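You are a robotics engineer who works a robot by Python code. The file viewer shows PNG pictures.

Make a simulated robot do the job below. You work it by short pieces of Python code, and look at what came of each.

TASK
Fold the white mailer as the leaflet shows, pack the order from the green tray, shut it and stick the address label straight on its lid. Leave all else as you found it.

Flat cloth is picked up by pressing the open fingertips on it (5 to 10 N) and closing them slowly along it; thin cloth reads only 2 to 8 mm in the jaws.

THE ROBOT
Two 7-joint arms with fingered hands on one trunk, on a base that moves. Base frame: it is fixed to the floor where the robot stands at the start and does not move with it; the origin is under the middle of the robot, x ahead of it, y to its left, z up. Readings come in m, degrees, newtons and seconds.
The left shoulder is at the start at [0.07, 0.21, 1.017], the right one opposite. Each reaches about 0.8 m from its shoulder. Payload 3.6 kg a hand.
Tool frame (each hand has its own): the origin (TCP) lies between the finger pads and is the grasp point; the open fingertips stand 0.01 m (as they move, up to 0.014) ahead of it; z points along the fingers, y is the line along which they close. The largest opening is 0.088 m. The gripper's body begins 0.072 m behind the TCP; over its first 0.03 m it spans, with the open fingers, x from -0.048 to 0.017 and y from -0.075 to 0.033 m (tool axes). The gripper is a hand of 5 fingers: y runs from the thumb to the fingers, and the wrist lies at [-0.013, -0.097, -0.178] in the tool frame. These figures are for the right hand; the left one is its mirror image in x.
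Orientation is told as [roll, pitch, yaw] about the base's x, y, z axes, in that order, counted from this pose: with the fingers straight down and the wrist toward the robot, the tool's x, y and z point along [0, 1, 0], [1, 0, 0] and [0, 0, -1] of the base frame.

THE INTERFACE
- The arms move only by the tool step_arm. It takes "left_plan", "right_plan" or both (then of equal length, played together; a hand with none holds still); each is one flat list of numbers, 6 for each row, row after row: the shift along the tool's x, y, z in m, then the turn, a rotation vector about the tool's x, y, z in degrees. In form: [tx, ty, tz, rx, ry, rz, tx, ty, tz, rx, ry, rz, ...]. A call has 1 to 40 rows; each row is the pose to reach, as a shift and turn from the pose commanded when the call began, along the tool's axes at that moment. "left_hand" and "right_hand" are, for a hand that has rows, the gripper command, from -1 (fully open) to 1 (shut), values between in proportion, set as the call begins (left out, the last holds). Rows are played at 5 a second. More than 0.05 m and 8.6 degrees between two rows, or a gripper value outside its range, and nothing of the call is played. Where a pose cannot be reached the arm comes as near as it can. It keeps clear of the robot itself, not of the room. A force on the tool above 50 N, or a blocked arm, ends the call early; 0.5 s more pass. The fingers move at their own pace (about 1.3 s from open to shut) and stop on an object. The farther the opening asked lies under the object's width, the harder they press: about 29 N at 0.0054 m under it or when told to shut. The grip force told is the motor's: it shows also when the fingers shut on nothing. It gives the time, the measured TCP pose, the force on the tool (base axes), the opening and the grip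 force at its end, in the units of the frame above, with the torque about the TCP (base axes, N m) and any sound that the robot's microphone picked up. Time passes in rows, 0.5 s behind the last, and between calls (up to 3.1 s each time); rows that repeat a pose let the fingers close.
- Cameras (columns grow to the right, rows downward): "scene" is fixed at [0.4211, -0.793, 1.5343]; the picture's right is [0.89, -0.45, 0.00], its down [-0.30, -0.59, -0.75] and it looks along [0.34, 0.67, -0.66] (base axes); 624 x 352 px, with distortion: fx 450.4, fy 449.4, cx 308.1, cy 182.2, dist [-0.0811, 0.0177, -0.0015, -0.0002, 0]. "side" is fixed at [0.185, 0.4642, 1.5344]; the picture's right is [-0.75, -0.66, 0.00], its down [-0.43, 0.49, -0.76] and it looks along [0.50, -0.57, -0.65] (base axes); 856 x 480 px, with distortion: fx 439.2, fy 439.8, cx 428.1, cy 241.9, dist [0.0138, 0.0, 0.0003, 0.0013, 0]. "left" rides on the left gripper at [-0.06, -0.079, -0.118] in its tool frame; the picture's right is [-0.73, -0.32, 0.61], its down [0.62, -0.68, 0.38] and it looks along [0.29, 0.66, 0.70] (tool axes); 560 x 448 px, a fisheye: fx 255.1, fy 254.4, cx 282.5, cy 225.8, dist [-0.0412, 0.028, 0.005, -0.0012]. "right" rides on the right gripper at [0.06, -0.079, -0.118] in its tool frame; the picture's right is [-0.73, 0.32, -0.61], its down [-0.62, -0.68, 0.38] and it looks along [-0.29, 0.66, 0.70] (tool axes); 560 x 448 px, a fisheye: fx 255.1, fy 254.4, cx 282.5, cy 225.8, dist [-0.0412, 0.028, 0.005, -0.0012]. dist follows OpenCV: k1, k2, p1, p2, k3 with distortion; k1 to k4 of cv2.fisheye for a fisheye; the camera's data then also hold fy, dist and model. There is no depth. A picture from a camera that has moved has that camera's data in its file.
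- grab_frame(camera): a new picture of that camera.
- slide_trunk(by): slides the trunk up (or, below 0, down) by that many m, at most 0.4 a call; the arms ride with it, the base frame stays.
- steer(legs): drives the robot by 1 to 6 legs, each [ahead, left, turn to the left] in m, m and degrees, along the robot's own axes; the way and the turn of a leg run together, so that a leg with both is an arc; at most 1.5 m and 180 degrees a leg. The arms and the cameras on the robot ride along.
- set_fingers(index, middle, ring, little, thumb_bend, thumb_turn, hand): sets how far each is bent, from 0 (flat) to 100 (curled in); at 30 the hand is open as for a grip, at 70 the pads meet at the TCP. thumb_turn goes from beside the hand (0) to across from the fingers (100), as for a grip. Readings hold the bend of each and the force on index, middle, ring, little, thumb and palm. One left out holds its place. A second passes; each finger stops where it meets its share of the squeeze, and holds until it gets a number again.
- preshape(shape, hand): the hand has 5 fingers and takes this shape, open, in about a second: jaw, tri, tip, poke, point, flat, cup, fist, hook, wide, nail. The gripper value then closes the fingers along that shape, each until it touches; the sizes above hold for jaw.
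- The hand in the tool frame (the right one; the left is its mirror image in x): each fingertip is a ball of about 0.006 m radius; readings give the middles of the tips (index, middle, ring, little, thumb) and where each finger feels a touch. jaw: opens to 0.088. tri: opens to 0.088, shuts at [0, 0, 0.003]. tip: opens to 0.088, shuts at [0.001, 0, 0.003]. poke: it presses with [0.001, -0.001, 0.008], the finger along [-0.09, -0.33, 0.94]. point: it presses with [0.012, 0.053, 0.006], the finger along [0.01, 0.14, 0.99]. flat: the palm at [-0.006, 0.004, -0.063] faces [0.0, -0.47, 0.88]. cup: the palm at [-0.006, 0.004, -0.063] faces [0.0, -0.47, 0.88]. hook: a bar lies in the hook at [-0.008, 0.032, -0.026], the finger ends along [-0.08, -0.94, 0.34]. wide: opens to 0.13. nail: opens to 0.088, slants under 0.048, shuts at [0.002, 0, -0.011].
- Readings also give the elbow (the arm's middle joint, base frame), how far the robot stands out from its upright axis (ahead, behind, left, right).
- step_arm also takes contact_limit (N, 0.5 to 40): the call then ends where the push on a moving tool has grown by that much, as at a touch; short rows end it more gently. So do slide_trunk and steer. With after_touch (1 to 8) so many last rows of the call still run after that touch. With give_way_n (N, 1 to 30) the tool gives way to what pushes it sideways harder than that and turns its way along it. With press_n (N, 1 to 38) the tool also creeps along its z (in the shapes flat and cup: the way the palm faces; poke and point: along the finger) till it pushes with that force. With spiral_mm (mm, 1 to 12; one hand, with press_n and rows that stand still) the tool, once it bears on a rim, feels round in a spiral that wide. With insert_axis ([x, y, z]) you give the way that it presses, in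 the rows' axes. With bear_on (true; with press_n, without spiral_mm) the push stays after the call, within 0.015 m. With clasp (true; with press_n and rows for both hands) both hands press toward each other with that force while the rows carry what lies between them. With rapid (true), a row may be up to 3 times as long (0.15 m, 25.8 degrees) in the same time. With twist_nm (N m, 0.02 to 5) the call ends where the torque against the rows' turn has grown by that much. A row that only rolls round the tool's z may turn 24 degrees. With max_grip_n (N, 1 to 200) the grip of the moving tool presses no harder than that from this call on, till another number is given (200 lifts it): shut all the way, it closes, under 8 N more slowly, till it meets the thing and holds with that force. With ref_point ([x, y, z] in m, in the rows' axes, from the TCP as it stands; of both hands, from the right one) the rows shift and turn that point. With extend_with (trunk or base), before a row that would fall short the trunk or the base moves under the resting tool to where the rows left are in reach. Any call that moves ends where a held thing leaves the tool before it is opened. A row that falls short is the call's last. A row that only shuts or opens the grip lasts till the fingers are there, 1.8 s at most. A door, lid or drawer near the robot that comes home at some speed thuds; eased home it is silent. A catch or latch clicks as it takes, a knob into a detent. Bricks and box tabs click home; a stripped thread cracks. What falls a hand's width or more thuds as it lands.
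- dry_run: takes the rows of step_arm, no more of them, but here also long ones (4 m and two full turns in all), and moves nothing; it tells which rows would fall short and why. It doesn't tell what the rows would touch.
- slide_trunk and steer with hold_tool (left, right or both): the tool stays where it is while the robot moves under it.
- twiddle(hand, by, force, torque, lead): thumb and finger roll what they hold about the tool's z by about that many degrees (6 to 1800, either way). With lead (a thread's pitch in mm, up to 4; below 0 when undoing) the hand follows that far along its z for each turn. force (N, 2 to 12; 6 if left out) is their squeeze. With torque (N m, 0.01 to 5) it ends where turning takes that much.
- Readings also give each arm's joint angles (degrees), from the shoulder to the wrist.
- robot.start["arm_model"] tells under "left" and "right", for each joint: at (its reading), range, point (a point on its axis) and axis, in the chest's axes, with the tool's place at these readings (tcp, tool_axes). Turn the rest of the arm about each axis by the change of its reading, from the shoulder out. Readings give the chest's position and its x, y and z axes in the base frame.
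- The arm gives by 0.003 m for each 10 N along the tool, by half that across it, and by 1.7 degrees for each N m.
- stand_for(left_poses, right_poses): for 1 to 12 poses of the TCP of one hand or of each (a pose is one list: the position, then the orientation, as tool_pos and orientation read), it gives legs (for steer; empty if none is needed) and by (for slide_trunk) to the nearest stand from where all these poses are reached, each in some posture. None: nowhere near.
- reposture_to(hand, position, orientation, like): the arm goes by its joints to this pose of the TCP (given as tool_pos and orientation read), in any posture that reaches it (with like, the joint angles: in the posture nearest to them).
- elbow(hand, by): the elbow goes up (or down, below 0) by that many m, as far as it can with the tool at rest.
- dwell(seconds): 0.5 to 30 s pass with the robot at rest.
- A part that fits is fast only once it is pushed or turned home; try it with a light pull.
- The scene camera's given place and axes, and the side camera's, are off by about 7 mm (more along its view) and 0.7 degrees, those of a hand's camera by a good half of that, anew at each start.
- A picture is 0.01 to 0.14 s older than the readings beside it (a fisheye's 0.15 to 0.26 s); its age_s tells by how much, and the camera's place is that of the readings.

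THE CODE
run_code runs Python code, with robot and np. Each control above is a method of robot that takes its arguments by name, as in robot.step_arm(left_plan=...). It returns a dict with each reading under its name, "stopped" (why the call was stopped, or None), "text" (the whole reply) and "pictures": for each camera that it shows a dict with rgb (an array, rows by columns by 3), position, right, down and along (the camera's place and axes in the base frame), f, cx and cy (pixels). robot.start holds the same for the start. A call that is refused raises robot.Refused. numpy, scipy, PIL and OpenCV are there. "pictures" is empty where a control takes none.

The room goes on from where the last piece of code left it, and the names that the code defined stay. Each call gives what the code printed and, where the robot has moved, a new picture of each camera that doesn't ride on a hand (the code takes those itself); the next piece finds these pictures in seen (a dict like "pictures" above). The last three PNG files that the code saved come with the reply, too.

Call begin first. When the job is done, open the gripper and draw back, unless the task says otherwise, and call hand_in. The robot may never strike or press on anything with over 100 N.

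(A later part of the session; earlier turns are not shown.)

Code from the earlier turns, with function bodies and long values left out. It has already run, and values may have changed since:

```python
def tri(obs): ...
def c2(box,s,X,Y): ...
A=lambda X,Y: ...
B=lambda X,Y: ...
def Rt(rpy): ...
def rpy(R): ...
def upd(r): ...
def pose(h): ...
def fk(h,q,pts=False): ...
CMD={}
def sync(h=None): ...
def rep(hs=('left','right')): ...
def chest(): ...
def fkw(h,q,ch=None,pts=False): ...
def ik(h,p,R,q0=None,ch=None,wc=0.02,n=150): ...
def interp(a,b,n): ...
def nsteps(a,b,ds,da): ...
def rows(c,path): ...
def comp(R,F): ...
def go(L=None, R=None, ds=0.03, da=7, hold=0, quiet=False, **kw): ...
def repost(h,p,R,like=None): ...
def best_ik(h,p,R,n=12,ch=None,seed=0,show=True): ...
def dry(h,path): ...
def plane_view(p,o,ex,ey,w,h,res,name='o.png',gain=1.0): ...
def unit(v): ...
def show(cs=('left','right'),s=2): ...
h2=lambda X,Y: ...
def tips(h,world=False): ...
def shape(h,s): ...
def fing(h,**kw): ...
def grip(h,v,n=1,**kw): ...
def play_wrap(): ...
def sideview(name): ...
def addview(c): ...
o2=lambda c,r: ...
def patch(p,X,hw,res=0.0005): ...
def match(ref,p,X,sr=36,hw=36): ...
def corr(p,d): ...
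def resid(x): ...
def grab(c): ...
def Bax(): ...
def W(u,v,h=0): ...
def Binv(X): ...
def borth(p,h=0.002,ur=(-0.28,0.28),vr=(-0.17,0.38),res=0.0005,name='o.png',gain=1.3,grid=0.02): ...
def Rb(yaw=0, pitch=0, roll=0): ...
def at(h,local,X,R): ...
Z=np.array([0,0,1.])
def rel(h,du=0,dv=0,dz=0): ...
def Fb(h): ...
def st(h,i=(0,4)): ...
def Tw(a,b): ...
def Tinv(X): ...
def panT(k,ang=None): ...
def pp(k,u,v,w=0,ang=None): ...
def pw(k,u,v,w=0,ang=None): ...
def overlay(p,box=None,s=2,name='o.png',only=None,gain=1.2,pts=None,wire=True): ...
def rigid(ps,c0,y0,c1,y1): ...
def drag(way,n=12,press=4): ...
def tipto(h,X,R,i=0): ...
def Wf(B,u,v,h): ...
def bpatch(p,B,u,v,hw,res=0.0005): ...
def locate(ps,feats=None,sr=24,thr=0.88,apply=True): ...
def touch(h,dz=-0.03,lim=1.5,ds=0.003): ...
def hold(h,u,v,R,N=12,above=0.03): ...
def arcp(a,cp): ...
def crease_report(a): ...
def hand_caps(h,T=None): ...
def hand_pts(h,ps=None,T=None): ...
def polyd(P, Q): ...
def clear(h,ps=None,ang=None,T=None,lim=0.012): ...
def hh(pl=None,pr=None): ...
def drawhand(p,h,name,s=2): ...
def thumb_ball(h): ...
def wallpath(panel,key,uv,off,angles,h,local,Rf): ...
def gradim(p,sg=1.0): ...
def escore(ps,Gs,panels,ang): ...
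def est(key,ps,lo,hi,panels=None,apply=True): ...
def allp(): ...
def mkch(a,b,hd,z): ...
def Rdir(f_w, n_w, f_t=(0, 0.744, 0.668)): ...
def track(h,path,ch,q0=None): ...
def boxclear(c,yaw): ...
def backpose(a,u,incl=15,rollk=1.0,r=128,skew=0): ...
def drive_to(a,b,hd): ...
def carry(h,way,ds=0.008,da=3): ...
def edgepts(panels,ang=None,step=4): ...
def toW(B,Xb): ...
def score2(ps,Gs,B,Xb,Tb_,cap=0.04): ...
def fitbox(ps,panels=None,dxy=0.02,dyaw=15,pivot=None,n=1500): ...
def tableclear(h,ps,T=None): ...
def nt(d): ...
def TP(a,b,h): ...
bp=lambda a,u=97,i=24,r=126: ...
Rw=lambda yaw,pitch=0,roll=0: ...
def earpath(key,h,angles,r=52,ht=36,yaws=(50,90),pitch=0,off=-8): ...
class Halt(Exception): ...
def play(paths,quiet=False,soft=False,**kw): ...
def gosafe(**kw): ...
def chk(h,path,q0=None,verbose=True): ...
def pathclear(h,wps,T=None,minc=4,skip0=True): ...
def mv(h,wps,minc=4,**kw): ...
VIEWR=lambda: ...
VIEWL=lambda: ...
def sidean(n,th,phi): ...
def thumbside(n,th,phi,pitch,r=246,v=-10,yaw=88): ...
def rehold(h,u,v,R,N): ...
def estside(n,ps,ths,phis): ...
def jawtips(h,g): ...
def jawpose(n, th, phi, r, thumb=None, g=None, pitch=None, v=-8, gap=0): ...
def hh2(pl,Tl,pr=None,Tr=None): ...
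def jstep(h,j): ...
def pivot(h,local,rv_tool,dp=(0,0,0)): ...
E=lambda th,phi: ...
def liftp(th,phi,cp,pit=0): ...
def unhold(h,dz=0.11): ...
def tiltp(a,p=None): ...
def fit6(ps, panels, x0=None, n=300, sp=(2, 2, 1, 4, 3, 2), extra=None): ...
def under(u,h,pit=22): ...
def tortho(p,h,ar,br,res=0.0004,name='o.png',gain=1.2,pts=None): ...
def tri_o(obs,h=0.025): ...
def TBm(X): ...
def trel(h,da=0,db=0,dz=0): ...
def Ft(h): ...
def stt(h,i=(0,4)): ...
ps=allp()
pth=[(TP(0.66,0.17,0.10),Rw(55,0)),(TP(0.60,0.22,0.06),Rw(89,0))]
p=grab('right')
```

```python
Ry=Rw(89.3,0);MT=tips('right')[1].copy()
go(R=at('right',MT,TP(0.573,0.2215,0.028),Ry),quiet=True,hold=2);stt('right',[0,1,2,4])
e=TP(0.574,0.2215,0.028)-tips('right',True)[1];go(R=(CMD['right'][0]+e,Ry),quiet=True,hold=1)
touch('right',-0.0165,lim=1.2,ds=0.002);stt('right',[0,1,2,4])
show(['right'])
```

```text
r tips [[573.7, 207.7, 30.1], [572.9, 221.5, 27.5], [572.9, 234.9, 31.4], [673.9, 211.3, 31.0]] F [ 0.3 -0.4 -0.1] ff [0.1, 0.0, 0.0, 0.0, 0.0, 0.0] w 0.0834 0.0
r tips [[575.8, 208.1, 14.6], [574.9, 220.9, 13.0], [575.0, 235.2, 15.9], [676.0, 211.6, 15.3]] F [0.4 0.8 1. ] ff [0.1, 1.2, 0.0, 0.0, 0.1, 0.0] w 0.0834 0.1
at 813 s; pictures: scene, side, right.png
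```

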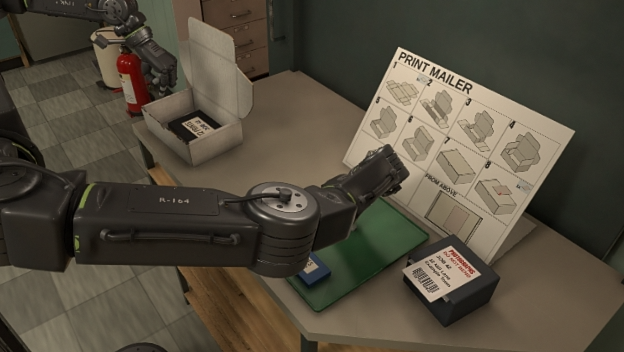

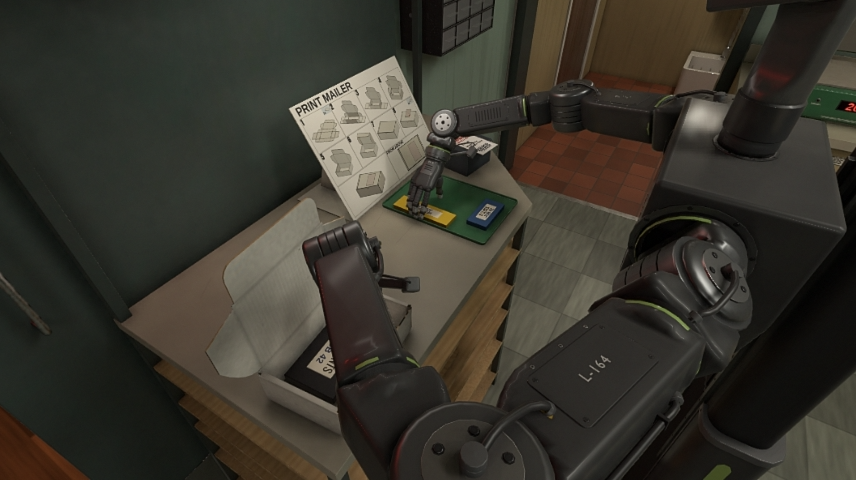

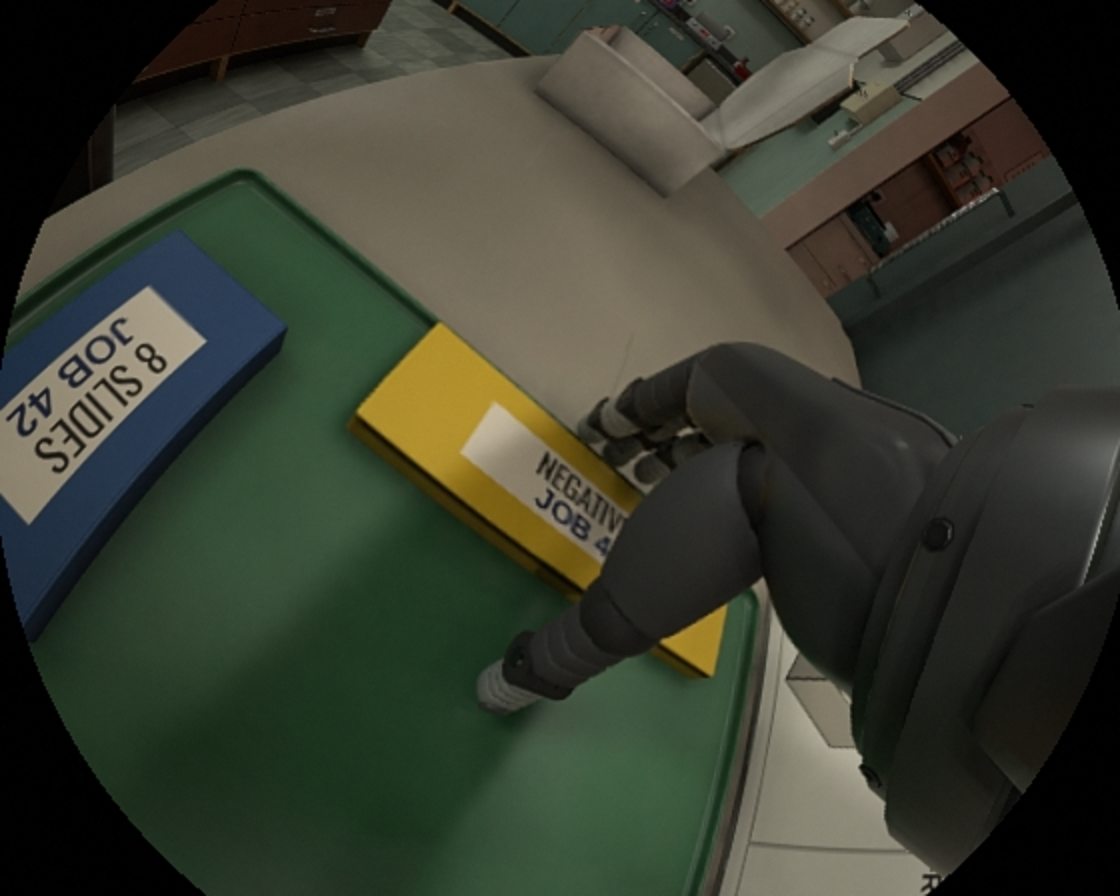

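```python
go(R=trel('right',dz=0.0015),quiet=True,hold=1);stt('right',[0,1,2,4])
r=go(R=trel('right',da=0.022),ds=0.003,contact_limit=3,quiet=True);stt('right',[0,1,2,4])
p=grab('right');tortho(p,0.0135,(0.55,0.80),(0.02,0.33),res=0.0003,name='b.png',gain=1.4)
```

```text
r tips [[575.8, 208.0, 14.6], [574.9, 220.8, 13.0], [574.9, 235.1, 15.9], [676.0, 211.5, 15.3]] F [0.4 0.3 1. ] ff [0.0, 0.7, 0.0, 0.0, 0.1, 0.0] w 0.0834 0.1
r tips [[596.6, 207.5, 14.5], [596.0, 221.1, 12.1], [596.2, 235.0, 16.0], [697.3, 211.5, 15.6]] F [-0.2 -0.9 -0.3] ff [0.1, 0.2, 0.0, 0.0, 0.1, 0.1] w 0.0835 0.1
at 816 s; pictures: scene, side, b.png
```

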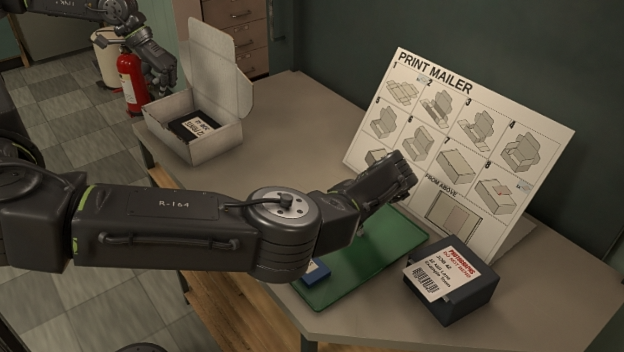

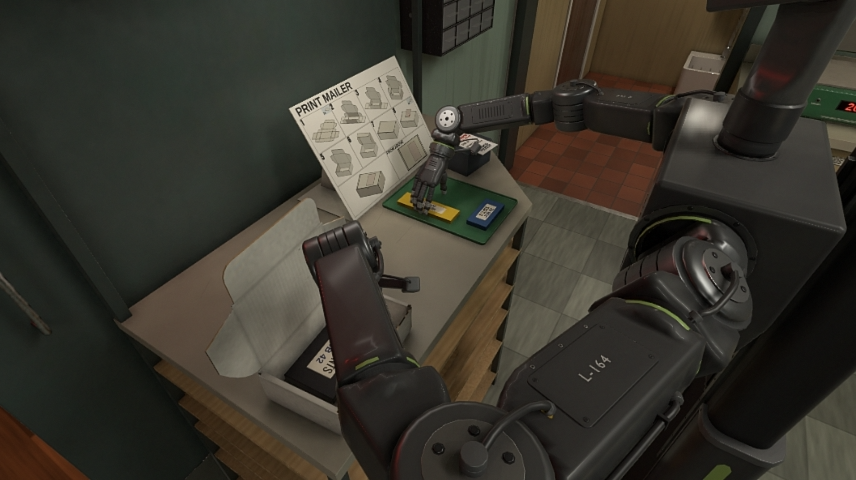

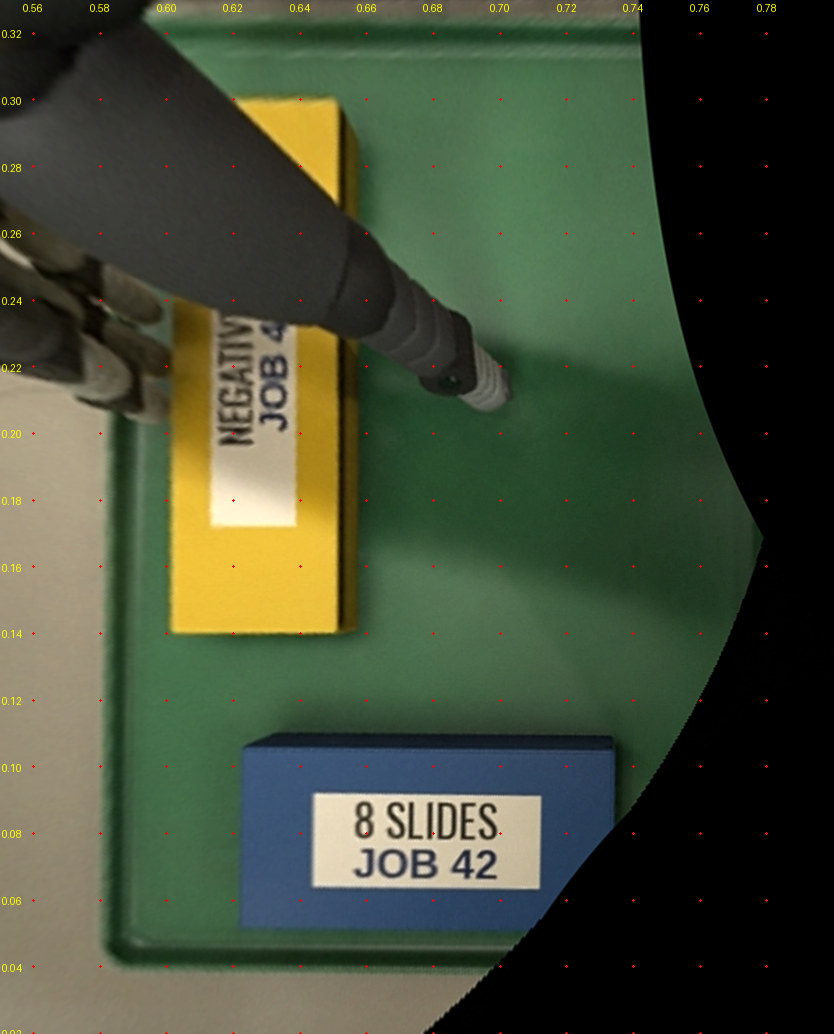

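```python
go(R=trel('right',da=-0.002,dz=0.015),quiet=True)
grip('right',-0.36,2);Ry=Rw(90,0);cy=(0.6265,0.2185)
go(R=(TP(*cy,0.026),Ry),quiet=True,hold=2);stt('right',[0,1,2,4])
go(R=(TP(*cy,0.0115),Ry),ds=0.003,contact_limit=2.5,hold=2,quiet=True);stt('right',[0,1,2,4])
grip('right',1,5,max_grip_n=12,soft=True);stt('right',[0,1,2,4])
r=go(R=trel('right',dz=0.03),ds=0.008,hold=2,quiet=True,soft=True);stt('right',[0,1,2,4])
show(['right'])
```

```text
r tips [[590.7, 213.0, 21.7], [590.5, 226.7, 21.9], [589.3, 240.1, 25.1], [662.6, 217.3, 23.0]] F [-1.  -0.3 -0.3] ff [0.0, 0.1, 0.1, 0.1, 0.1, 0.0] w 0.0602 0.1
r tips [[590.4, 214.0, 8.2], [590.2, 227.7, 8.5], [589.0, 241.1, 11.7], [662.3, 218.4, 9.4]] F [ 0.4 -0.1  1.3] ff [0.0, 1.6, 0.0, 0.1, 0.0, 0.0] w 0.0601 0.1
r tips [[598.0, 214.3, 8.8], [598.0, 229.3, 8.1], [597.8, 241.4, 11.2], [654.7, 217.6, 8.6]] F [-0.6 -0.4  2.8] ff [6.3, 5.6, 1.9, 0.1, 11.8, 0.1] w 0.0442 12.1
r tips [[599.0, 213.4, 38.1], [599.2, 227.1, 37.8], [598.9, 240.5, 40.5], [657.2, 218.1, 38.0]] F [ 0.8  0.3 -0.5] ff [5.7, 4.3, 2.3, 0.0, 12.4, 0.1] w 0.0433 12.3
at 824 s; pictures: scene, side, right.png
```

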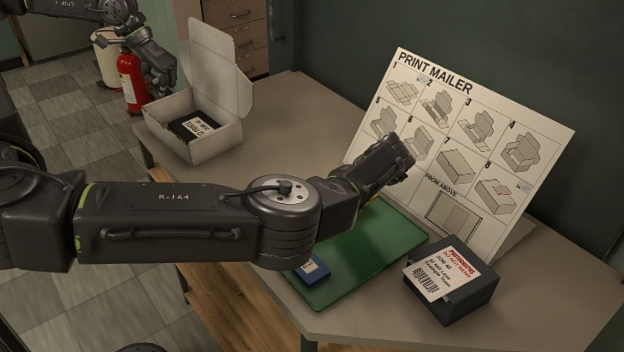

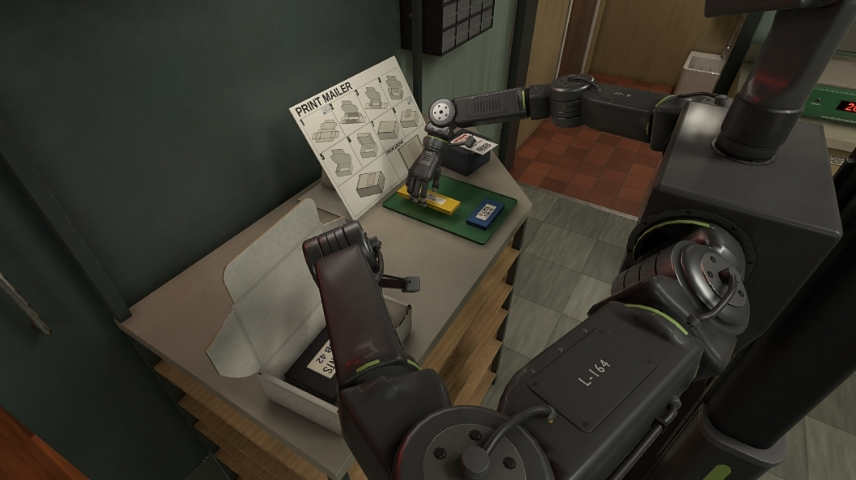

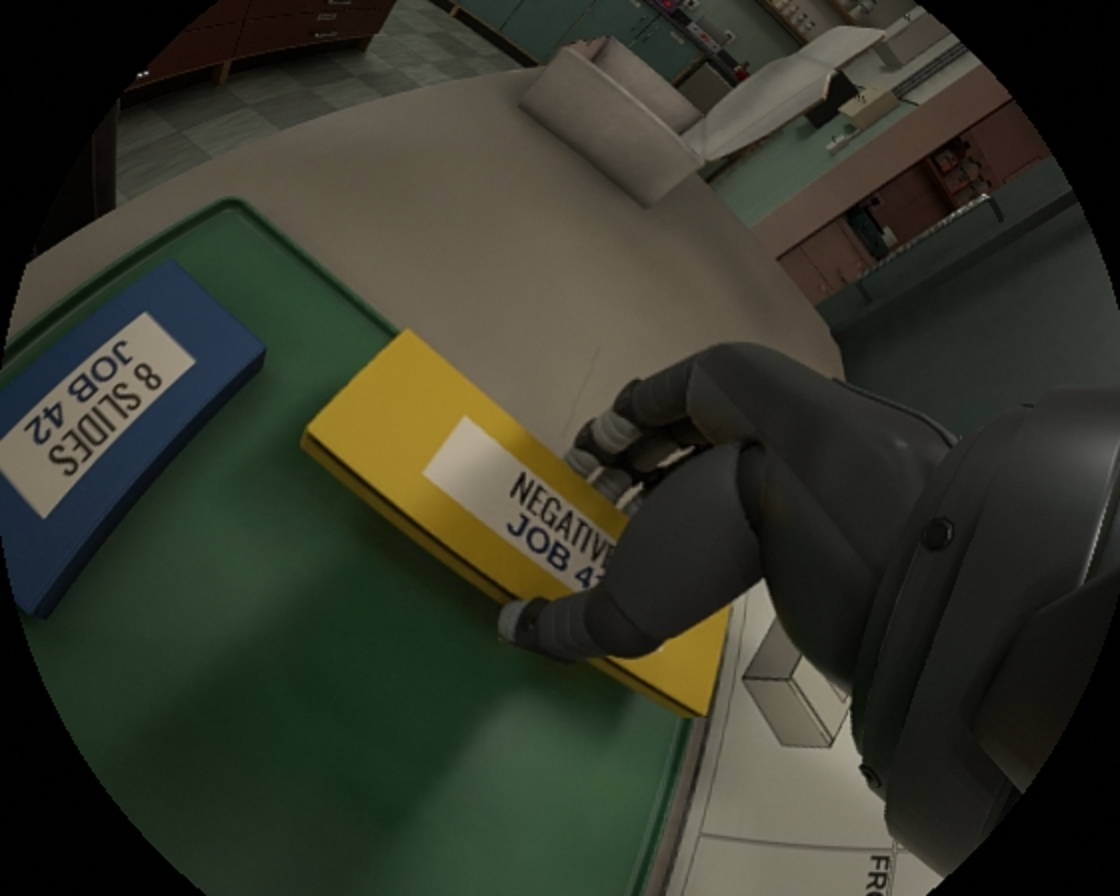

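```python
def tobox():
    pth=[(TP(0.66,0.17,0.08),Rw(50,0)),(TP(0.72,0.11,0.10),Rw(6,0))]
    go(R=pth,ds=0.015,da=6,quiet=True);drive_to(0.10,-0.392,10.9);stt('right',[0,4])
    ps=allp();fitbox(ps,['eFR','front','wingR','tuck','wingL','inR','inL','sideR','sideL'],dxy=0.003,dyaw=1.5,n=100)
go(R=trel('right',dz=0.03,db=-0.02),quiet=True)
tobox()
print(clear('right',(W(0,0.014,0.025),Rb(0,0)),lim=0.015))
go(R=[(W(0.2,-0.003,0.11),Rb(0,0)),(W(0,0.005,0.11),Rb(0,0)),(W(0,0.014,0.06),Rb(0,0))],ds=0.02,quiet=True);st('right',[0,1,4])
r=go(R=(W(0,0.014,0.020),Rb(0,0)),ds=0.004,contact_limit=2,quiet=True);st('right',[0,1,4])
show(['right'])
```

```text
None [0.0955, 0.1795, 11.5] [ 0.1007 -0.3896]
r tips [[374.1, 131.8, 96.0], [385.8, 74.8, 96.4]] F [ 0.  -0.4 -0.8] ff [5.9, 4.1, 2.1, 0.0, 12.1, 0.0] w 0.0432 12.0
fitbox [np.float64(21.6), np.float64(21.6), np.float64(21.6), np.float64(21.6), np.float64(21.6)] shift [ 0.3 -1. ] dyaw -0.3 -> table [0.1614 0.1092] 17.1
{'base/t3': 9, 'back/m1': 11, 'table/t3': 11, 'back/m2': 12, 'base/i3': 14, 'base/m3': 14}
r tips [[-6.9, 41.4, 56.6], [7.0, 41.1, 56.6], [-1.4, -16.6, 57.0]] F [ 0.6  0.5 -0.2] ff [6.0, 4.1, 2.0, 0.0, 12.1, 0.0] bend [50.0, 50.0, 51.0, 56.0, 51.0, 100.0]
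(touch stopped in row 10 )
r tips [[-8.7, 41.7, 24.6], [6.7, 41.6, 24.2], [-2.9, -15.9, 26.1]] F [-0.8 -0.6  0.9] ff [6.6, 4.5, 1.8, 0.0, 12.4, 0.0] bend [50.0, 51.0, 51.0, 56.0, 51.0, 100.0]
at 837 s; pictures: scene, side, right.png
```

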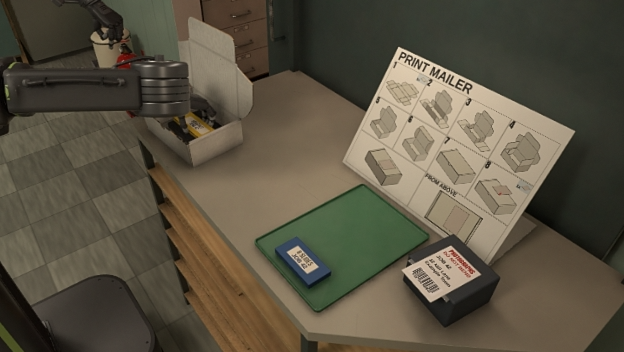

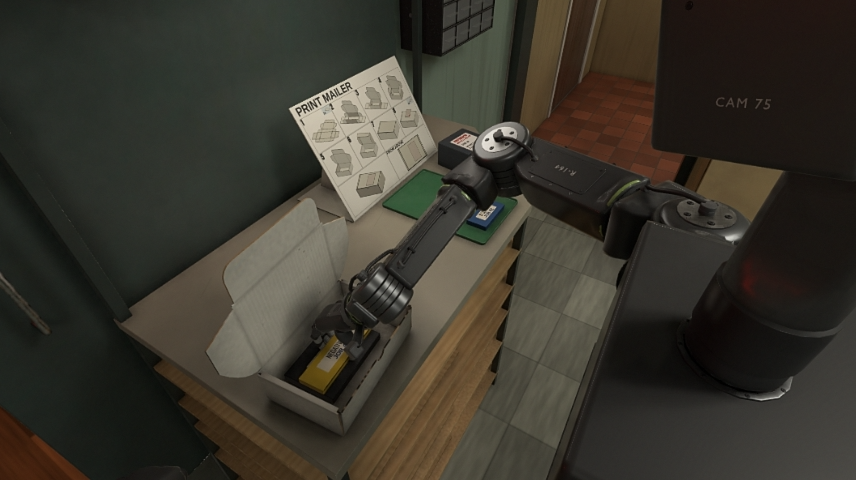

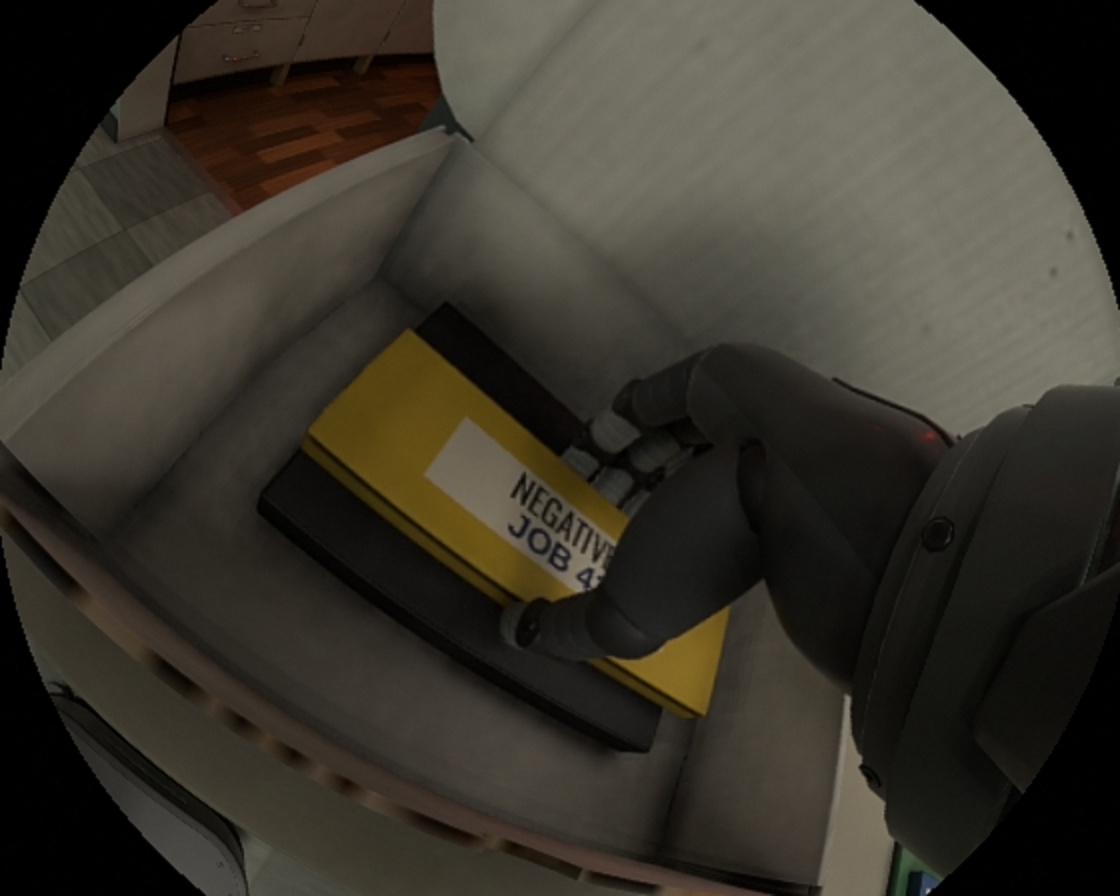

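```python
grip('right',-0.3,2,soft=True);go(R=rel('right',dz=0.025),ds=0.01,quiet=True)
go(R=(W(0.0,-0.02,0.055),Rb(0,0)),right_hand=0.85,hold=4,quiet=True);print(np.round(tips('right')*1000))
q=(W(-0.005,-0.031,0.0295),Rb(0,0));print(clear('right',q,lim=0.015))
mv('right',[(q[0]+0.02*Z,q[1])]);r=go(R=q,ds=0.004,contact_limit=2,quiet=True);st('right',[0,1,4])
r=go(R=(W(-0.005,0.003,0.0295),Rb(0,0)),ds=0.003,contact_limit=2.5,quiet=True);st('right',[0,1,4])
go(R=rel('right',dv=-0.005),quiet=True);go(R=rel('right',dz=0.085),quiet=True)
p=grab('right');borth(p,0.028,(-0.14,0.14),(-0.1,0.1),0.0003,'b.png',gain=1.8)
```

```text
[[  6.   9.   4.]
 [-10.   9.   3.]
 [-23.   9.  -0.]
 [-36.  11. -10.]
 [  1.  -9.   2.]]
{'base/t3': 14, 'front/t1': 14}
(touch stopped in row 5 ()
r tips [[-9.4, -21.6, 29.0], [4.8, -21.7, 29.2], [-2.8, -40.9, 28.8]] F [ 0.  -0.2  0.4] ff [0.0, 0.2, 0.0, 0.0, 0.1, 0.1] bend [68.0, 67.0, 67.0, 67.0, 67.0, 100.0]
(touch stopped in row 11 )
r tips [[-10.3, 2.5, 29.1], [3.9, 2.4, 29.3], [-3.8, -16.8, 28.9]] F [ 1.  -1.4  2.1] ff [0.0, 2.4, 0.0, 0.1, 0.0, 0.0] bend [68.0, 67.0, 67.0, 67.0, 67.0, 100.0]
at 849 s; pictures: scene, side, b.png
```

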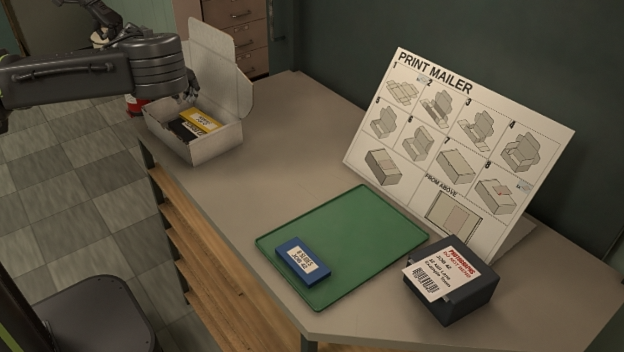

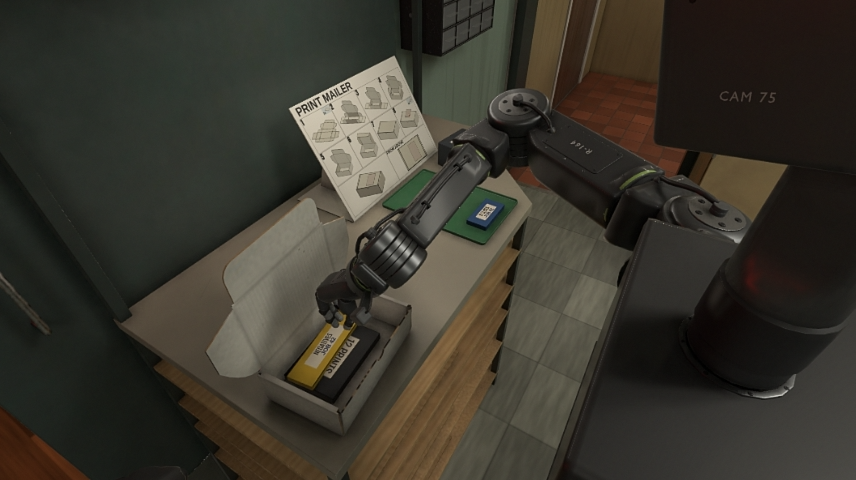

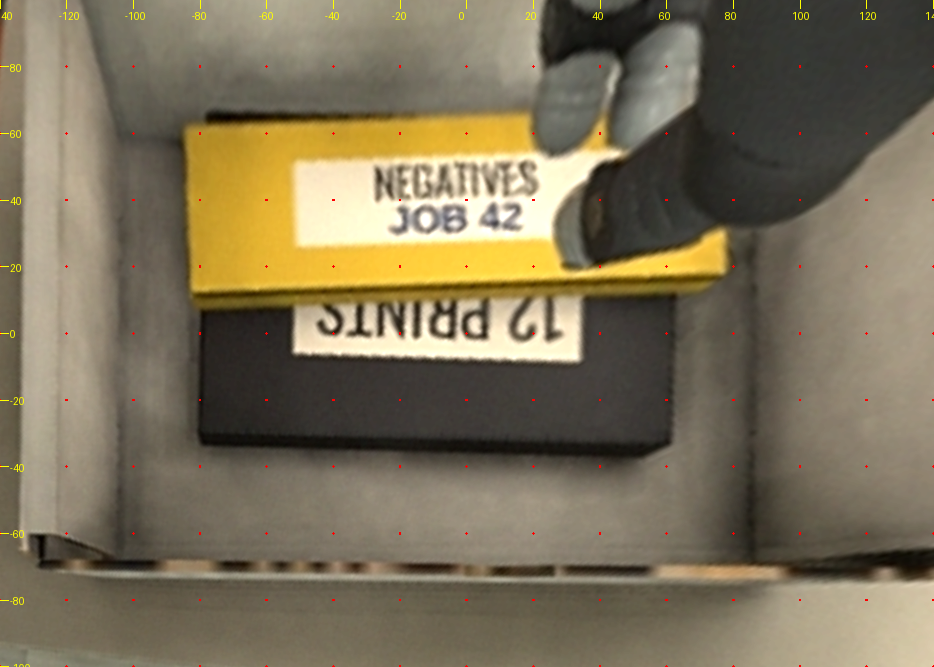

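```python
go(R=[(W(0.2,-0.02,0.12),Rb(0,0)),(TP(0.38,0.10,0.11),Rw(6,0))],right_hand=-1,quiet=True)
drive_to(0.44,-0.39,10.9)
Rz=Rw(0,0);TT=tips('right')[4].copy()
q=at('right',TT,TP(0.679,0.040,0.045),Rz);chk('right',[q])
go(R=[(q[0]+0.04*Z,Rz),q],quiet=True,hold=2);stt('right',[0,1,2,4])
p=grab('right');tortho(p,0.015,(0.55,0.80),(0.0,0.2),res=0.0003,name='b.png',gain=1.4)
e=TP(0.679,0.041,0.028)-tips('right',True)[4];go(R=(CMD['right'][0]+e,Rz),quiet=True,hold=1)
touch('right',-0.016,lim=1.2,ds=0.002);stt('right',[0,1,2,4])
```

```text
None [0.154, -0.1537, 11.7] [ 0.4389 -0.3951]
    ([68, 67, -91, 122, 35, -60, 72], np.float64(0.0), 20)
r tips [[674.3, 140.4, 44.6], [688.2, 143.1, 45.0], [702.3, 142.2, 47.2], [679.4, 41.8, 45.7]] F [ 0.4  0.4 -0.2] ff [0.1, 0.0, 0.0, 0.1, 0.0, 0.1] w 0.081 0.1
(touch stopped in row 8 ()
r tips [[675.1, 140.8, 12.0], [689.0, 143.5, 12.4], [703.1, 142.6, 14.6], [680.2, 42.2, 13.1]] F [ 0.4 -0.5 -1.2] ff [0.1, 0.0, 0.0, 0.1, 0.1, 0.0] w 0.081 0.1
at 862 s; pictures: scene, side, b.png
```

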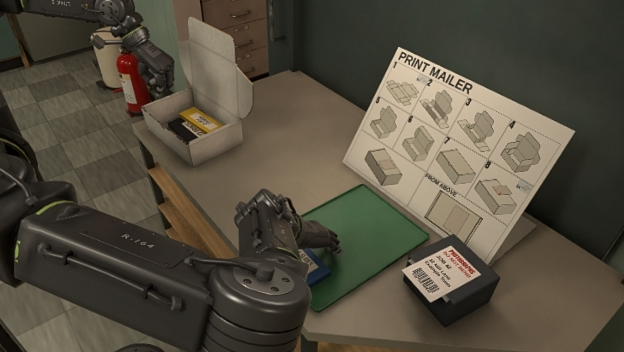

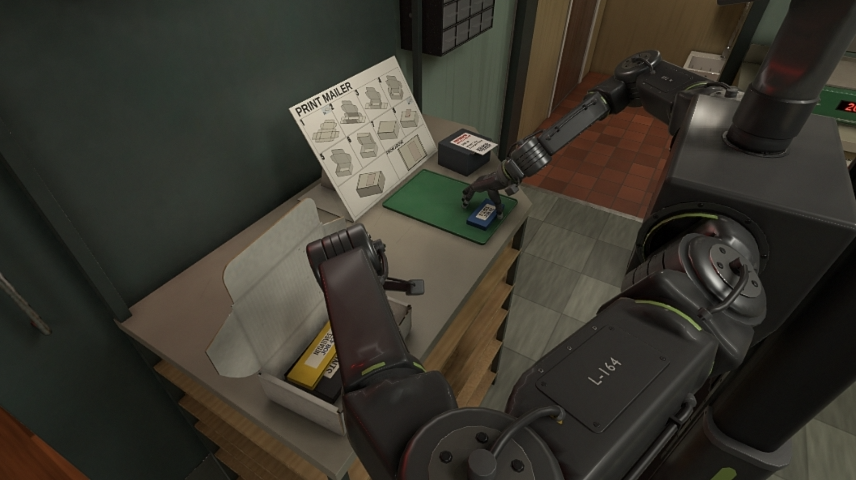

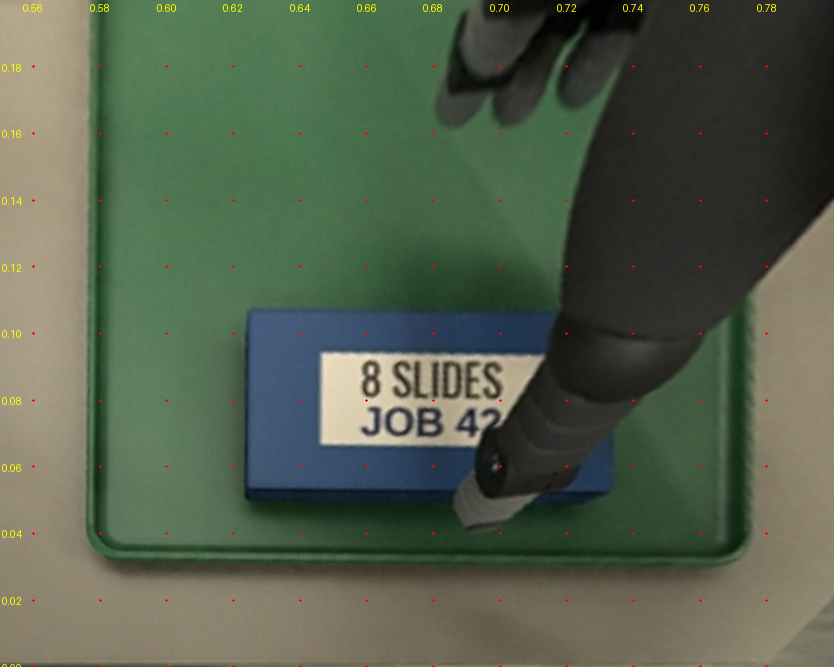

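```python
r=go(R=trel('right',db=0.016),ds=0.003,contact_limit=3,quiet=True);stt('right',[4])
go(R=trel('right',db=-0.002,dz=0.018),quiet=True);grip('right',-0.42,2)
p=grab('right');tortho(p,0.015,(0.55,0.80),(0.0,0.2),res=0.0003,name='b.png',gain=1.4)
cb=(0.679,0.092)
go(R=(TP(*cb,0.027),Rz),quiet=True,hold=2);stt('right',[0,1,2,4])
go(R=(TP(*cb,0.0125),Rz),ds=0.003,contact_limit=2.5,hold=2,quiet=True);stt('right',[0,1,2,4])
grip('right',1,5,max_grip_n=12,soft=True);stt('right',[0,1,2,4])
r=go(R=trel('right',dz=0.03),ds=0.008,hold=2,quiet=True,soft=True);stt('right',[0,1,2,4])
show(['right'])
```

```text
r tips [[679.4, 57.4, 11.6]] F [ 0.  -1.4  0.2] ff [0.0, 0.0, 0.1, 0.0, 0.2, 0.0] w 0.0811 0.0
r tips [[672.1, 128.5, 22.2], [686.5, 128.6, 22.5], [699.5, 129.4, 24.8], [676.7, 54.6, 22.6]] F [ 0.2  0.6 -0.3] ff [0.1, 0.1, 0.0, 0.1, 0.1, 0.0] w 0.0627 0.1
r tips [[673.1, 127.7, 9.2], [687.5, 127.8, 9.5], [700.5, 128.7, 11.9], [677.7, 53.8, 9.8]] F [-0.7  0.4  0.3] ff [0.0, 0.0, 0.0, 0.1, 0.1, 0.0] w 0.0627 0.1
r tips [[673.4, 119.8, 10.0], [687.9, 119.6, 9.5], [701.4, 120.2, 11.3], [676.1, 58.3, 9.2]] F [-0.1 -0.4  0.3] ff [6.5, 3.4, 1.9, 0.1, 11.4, 0.0] w 0.0482 12.3
r tips [[671.2, 117.8, 38.7], [687.2, 118.7, 38.3], [700.3, 118.3, 41.6], [678.0, 56.5, 38.9]] F [ 0.3 -0.3 -0.1] ff [6.1, 3.4, 2.1, 0.0, 11.5, 0.1] w 0.0483 12.2
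at 874 s; pictures: scene, side, b.png, right.png
```

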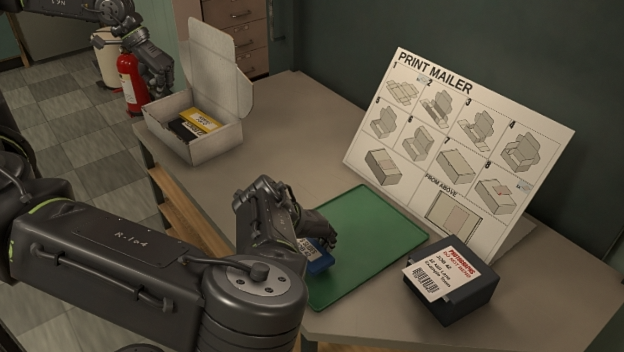

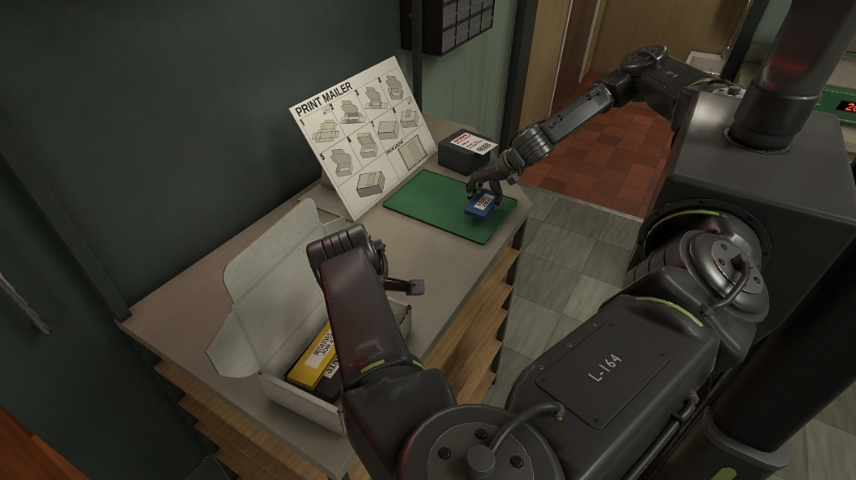

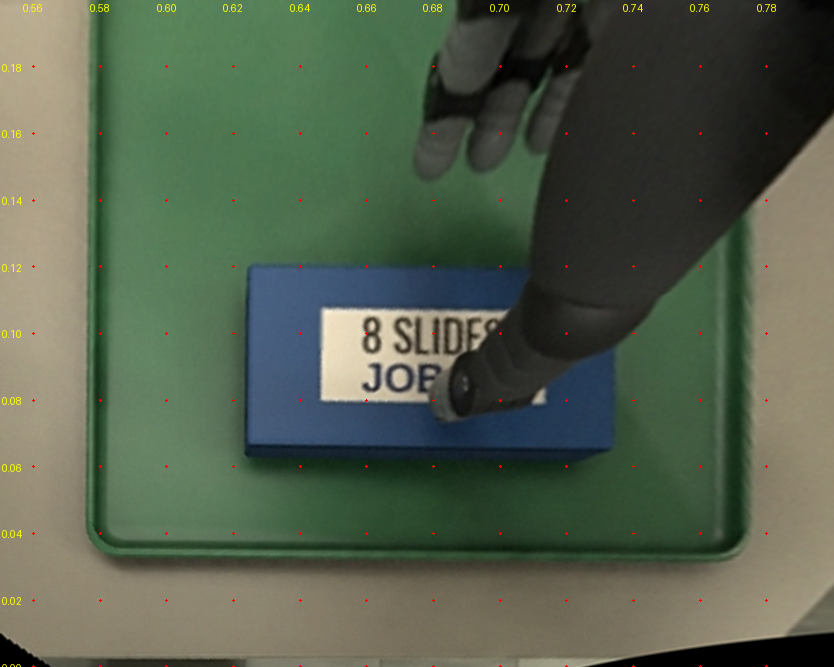

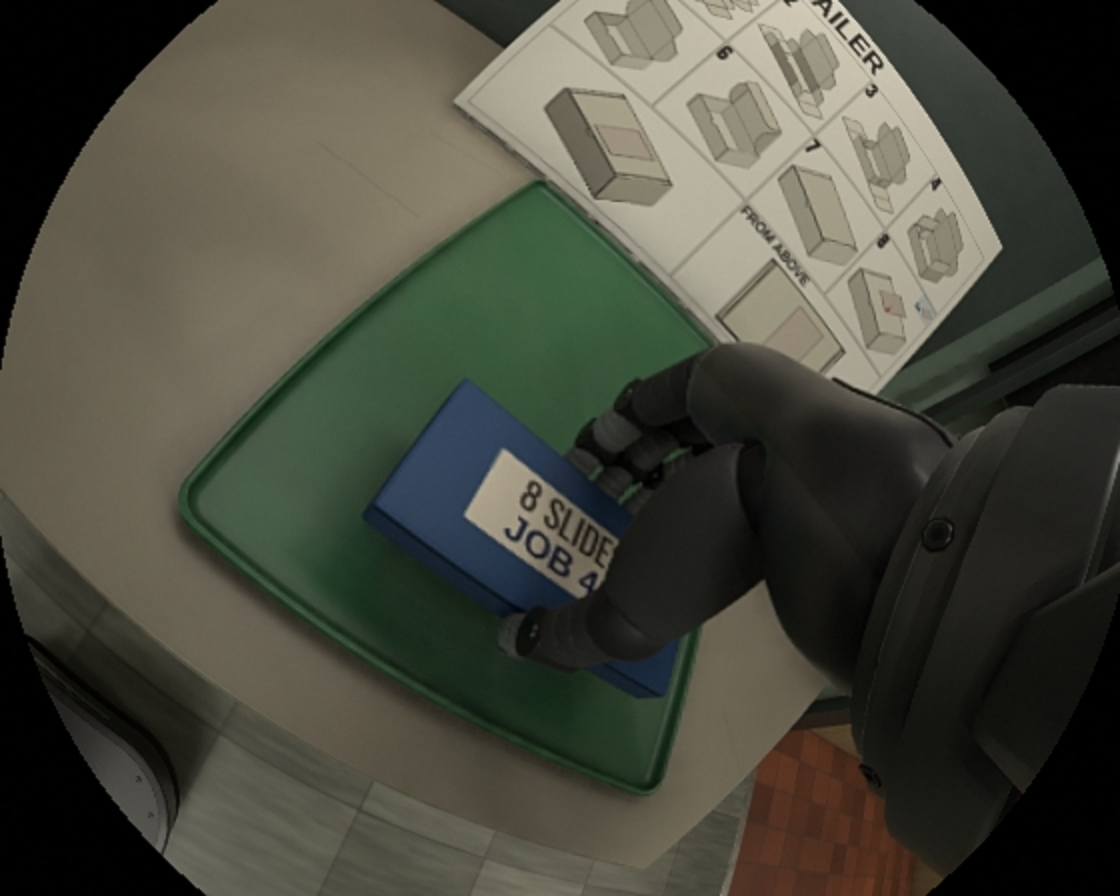

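```python
go(R=[(TP(0.70,0.10,0.08),Rw(3,0)),(TP(0.72,0.11,0.10),Rw(6,0))],ds=0.015,da=6,quiet=True);drive_to(0.10,-0.392,10.9);stt('right',[0,4])
ps=allp();fitbox(ps,['eFR','front','wingR','tuck','wingL','inR','inL','sideR','sideL'],dxy=0.003,dyaw=1.5,n=100)
for v in (-0.024,-0.018):
  for pit in (0,-5): print(v,pit,clear('right',(W(0,v,0.028),Rb(0,pit)),lim=0.015),clear('right',(W(0,v,0.028),Rb(0,pit)),T=jawtips('right',-0.3),lim=0.015))
print(np.round(tips('right')*1000,1))
go(R=[(W(0.2,-0.01,0.11),Rb(0,0)),(W(0,-0.02,0.11),Rb(0,0)),(W(0,-0.022,0.07),Rb(0,0))],ds=0.02,quiet=True);st('right',[0,1,4])
p=grab('right');borth(p,0.028,(-0.14,0.14),(-0.1,0.1),0.0003,'b.png',gain=1.8)
```

```text
None [0.0955, 0.174, 10.8] [ 0.1061 -0.3906]
r tips [[382.5, 136.9, 97.0], [393.3, 76.1, 96.5]] F [ 0.2 -0.1 -0.3] ff [6.3, 3.7, 1.4, 0.0, 11.3, 0.0] w 0.0486 11.9
fitbox [np.float64(21.5), np.float64(21.5), np.float64(21.5), np.float64(21.5), np.float64(21.5)] shift [ 0.1 -0.2] dyaw 0.1 -> table [0.1617 0.1092] 17.2
-0.024 0 {'front/t3': 8, 'front/t2': 10, 'base/t3': 12, 'front/t1': 13, 'table/t3': 14} {'front/t3': 7, 'front/t2': 8, 'base/t3': 13, 'front/t1': 13, 'table/t3': 15}
-0.024 -5 {'front/t3': 7, 'front/t2': 11, 'base/m3': 14, 'base/i3': 15, 'base/t3': 15} {'front/t3': 7, 'front/t2': 10, 'base/i3': 14, 'base/m3': 14}
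-0.018 0 {'base/t3': 12, 'front/t3': 14, 'table/t3': 14} {'base/t3': 13, 'front/t3': 13, 'front/t2': 14, 'table/t3': 15}
-0.018 -5 {'front/t3': 13, 'base/m3': 14, 'base/i3': 15, 'base/t3': 15} {'front/t3': 13, 'base/i3': 14, 'base/m3': 14}
[[  6.   27.9   2.7]
 [ -9.1  27.8   3.1]
 [-23.1  27.7  -0.1]
 [-36.2  25.5 -10. ]
 [  0.7 -33.6   3.4]]
r tips [[-6.9, 6.1, 68.5], [8.2, 6.1, 68.0], [-0.6, -55.0, 67.8]] F [ 0.4  0.5 -1.3] ff [6.0, 3.8, 2.1, 0.1, 11.9, 0.1] bend [50.0, 50.0, 50.0, 55.0, 47.0, 100.0]
at 882 s; pictures: scene, side, b.png
```

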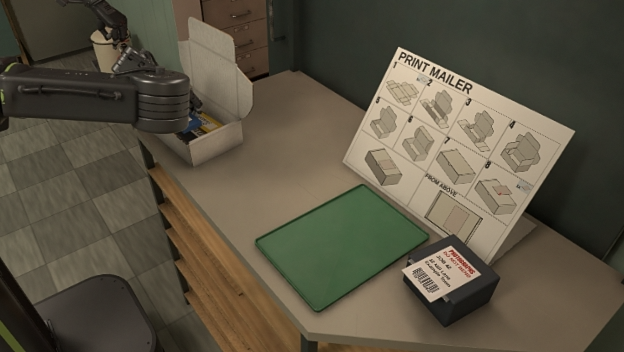

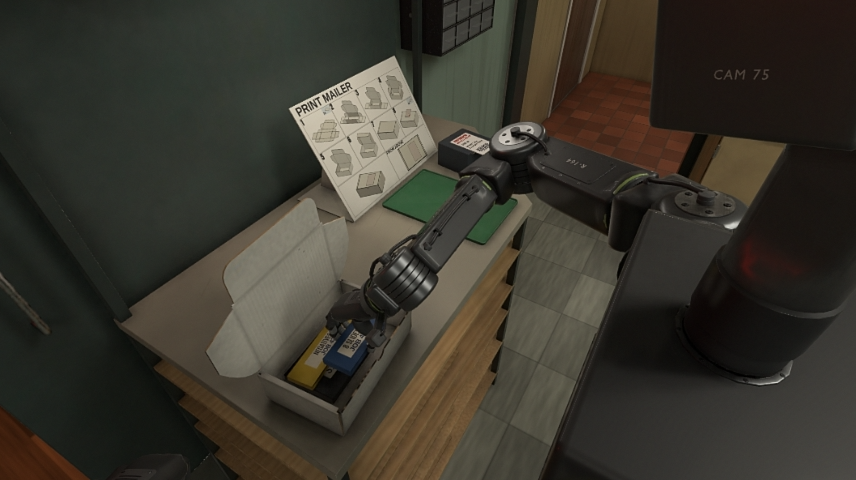

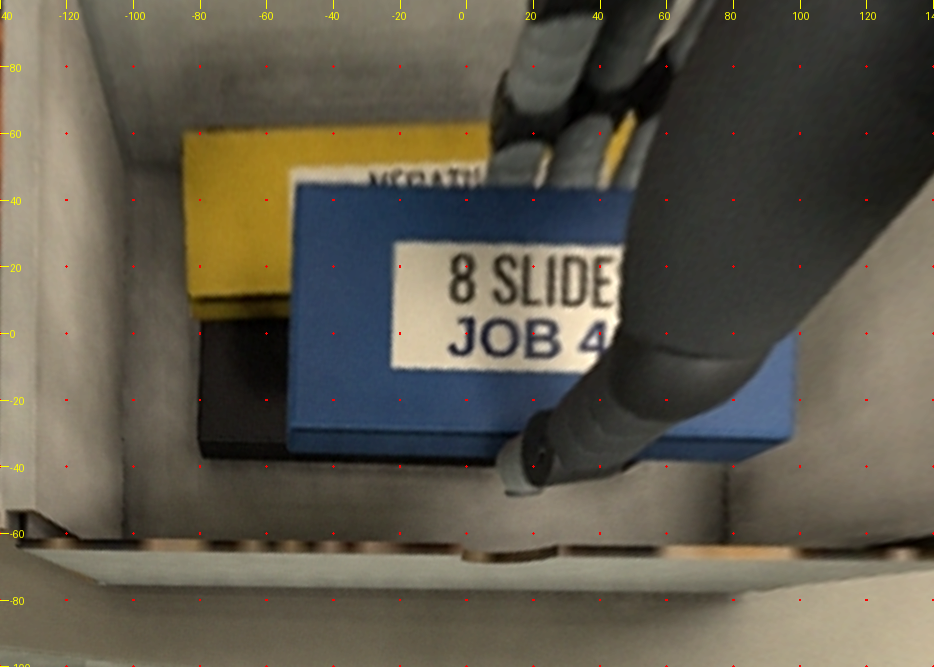

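```python
r=go(R=(W(-0.002,-0.023,0.022),Rb(0,0)),ds=0.004,contact_limit=2,quiet=True);st('right',[0,1,4])
if Binv(tips('right',True))[0,2]<0.031:
    r=go(R=rel('right',dv=0.004,dz=0.0005),ds=0.002,contact_limit=3,quiet=True);st('right',[0,1,4])
p=grab('right');borth(p,0.028,(-0.14,0.14),(-0.1,0.1),0.0003,'b.png',gain=1.8)
```

```text
(touch stopped in row 13 )
r tips [[-7.9, 5.4, 25.9], [7.2, 5.3, 25.4], [-2.7, -55.1, 25.5]] F [-0.1 -0.4 -0.9] ff [6.4, 3.8, 1.7, 0.0, 11.8, 0.0] bend [50.0, 50.0, 50.0, 55.0, 47.0, 99.0]
r tips [[-7.9, 8.8, 27.6], [7.2, 8.8, 27.1], [-2.6, -51.6, 27.2]] F [-0.6 -0.   0.4] ff [6.2, 4.1, 1.7, 0.0, 11.9, 0.0] bend [50.0, 50.0, 50.0, 55.0, 47.0, 99.0]
at 886 s; pictures: scene, side, b.png
```

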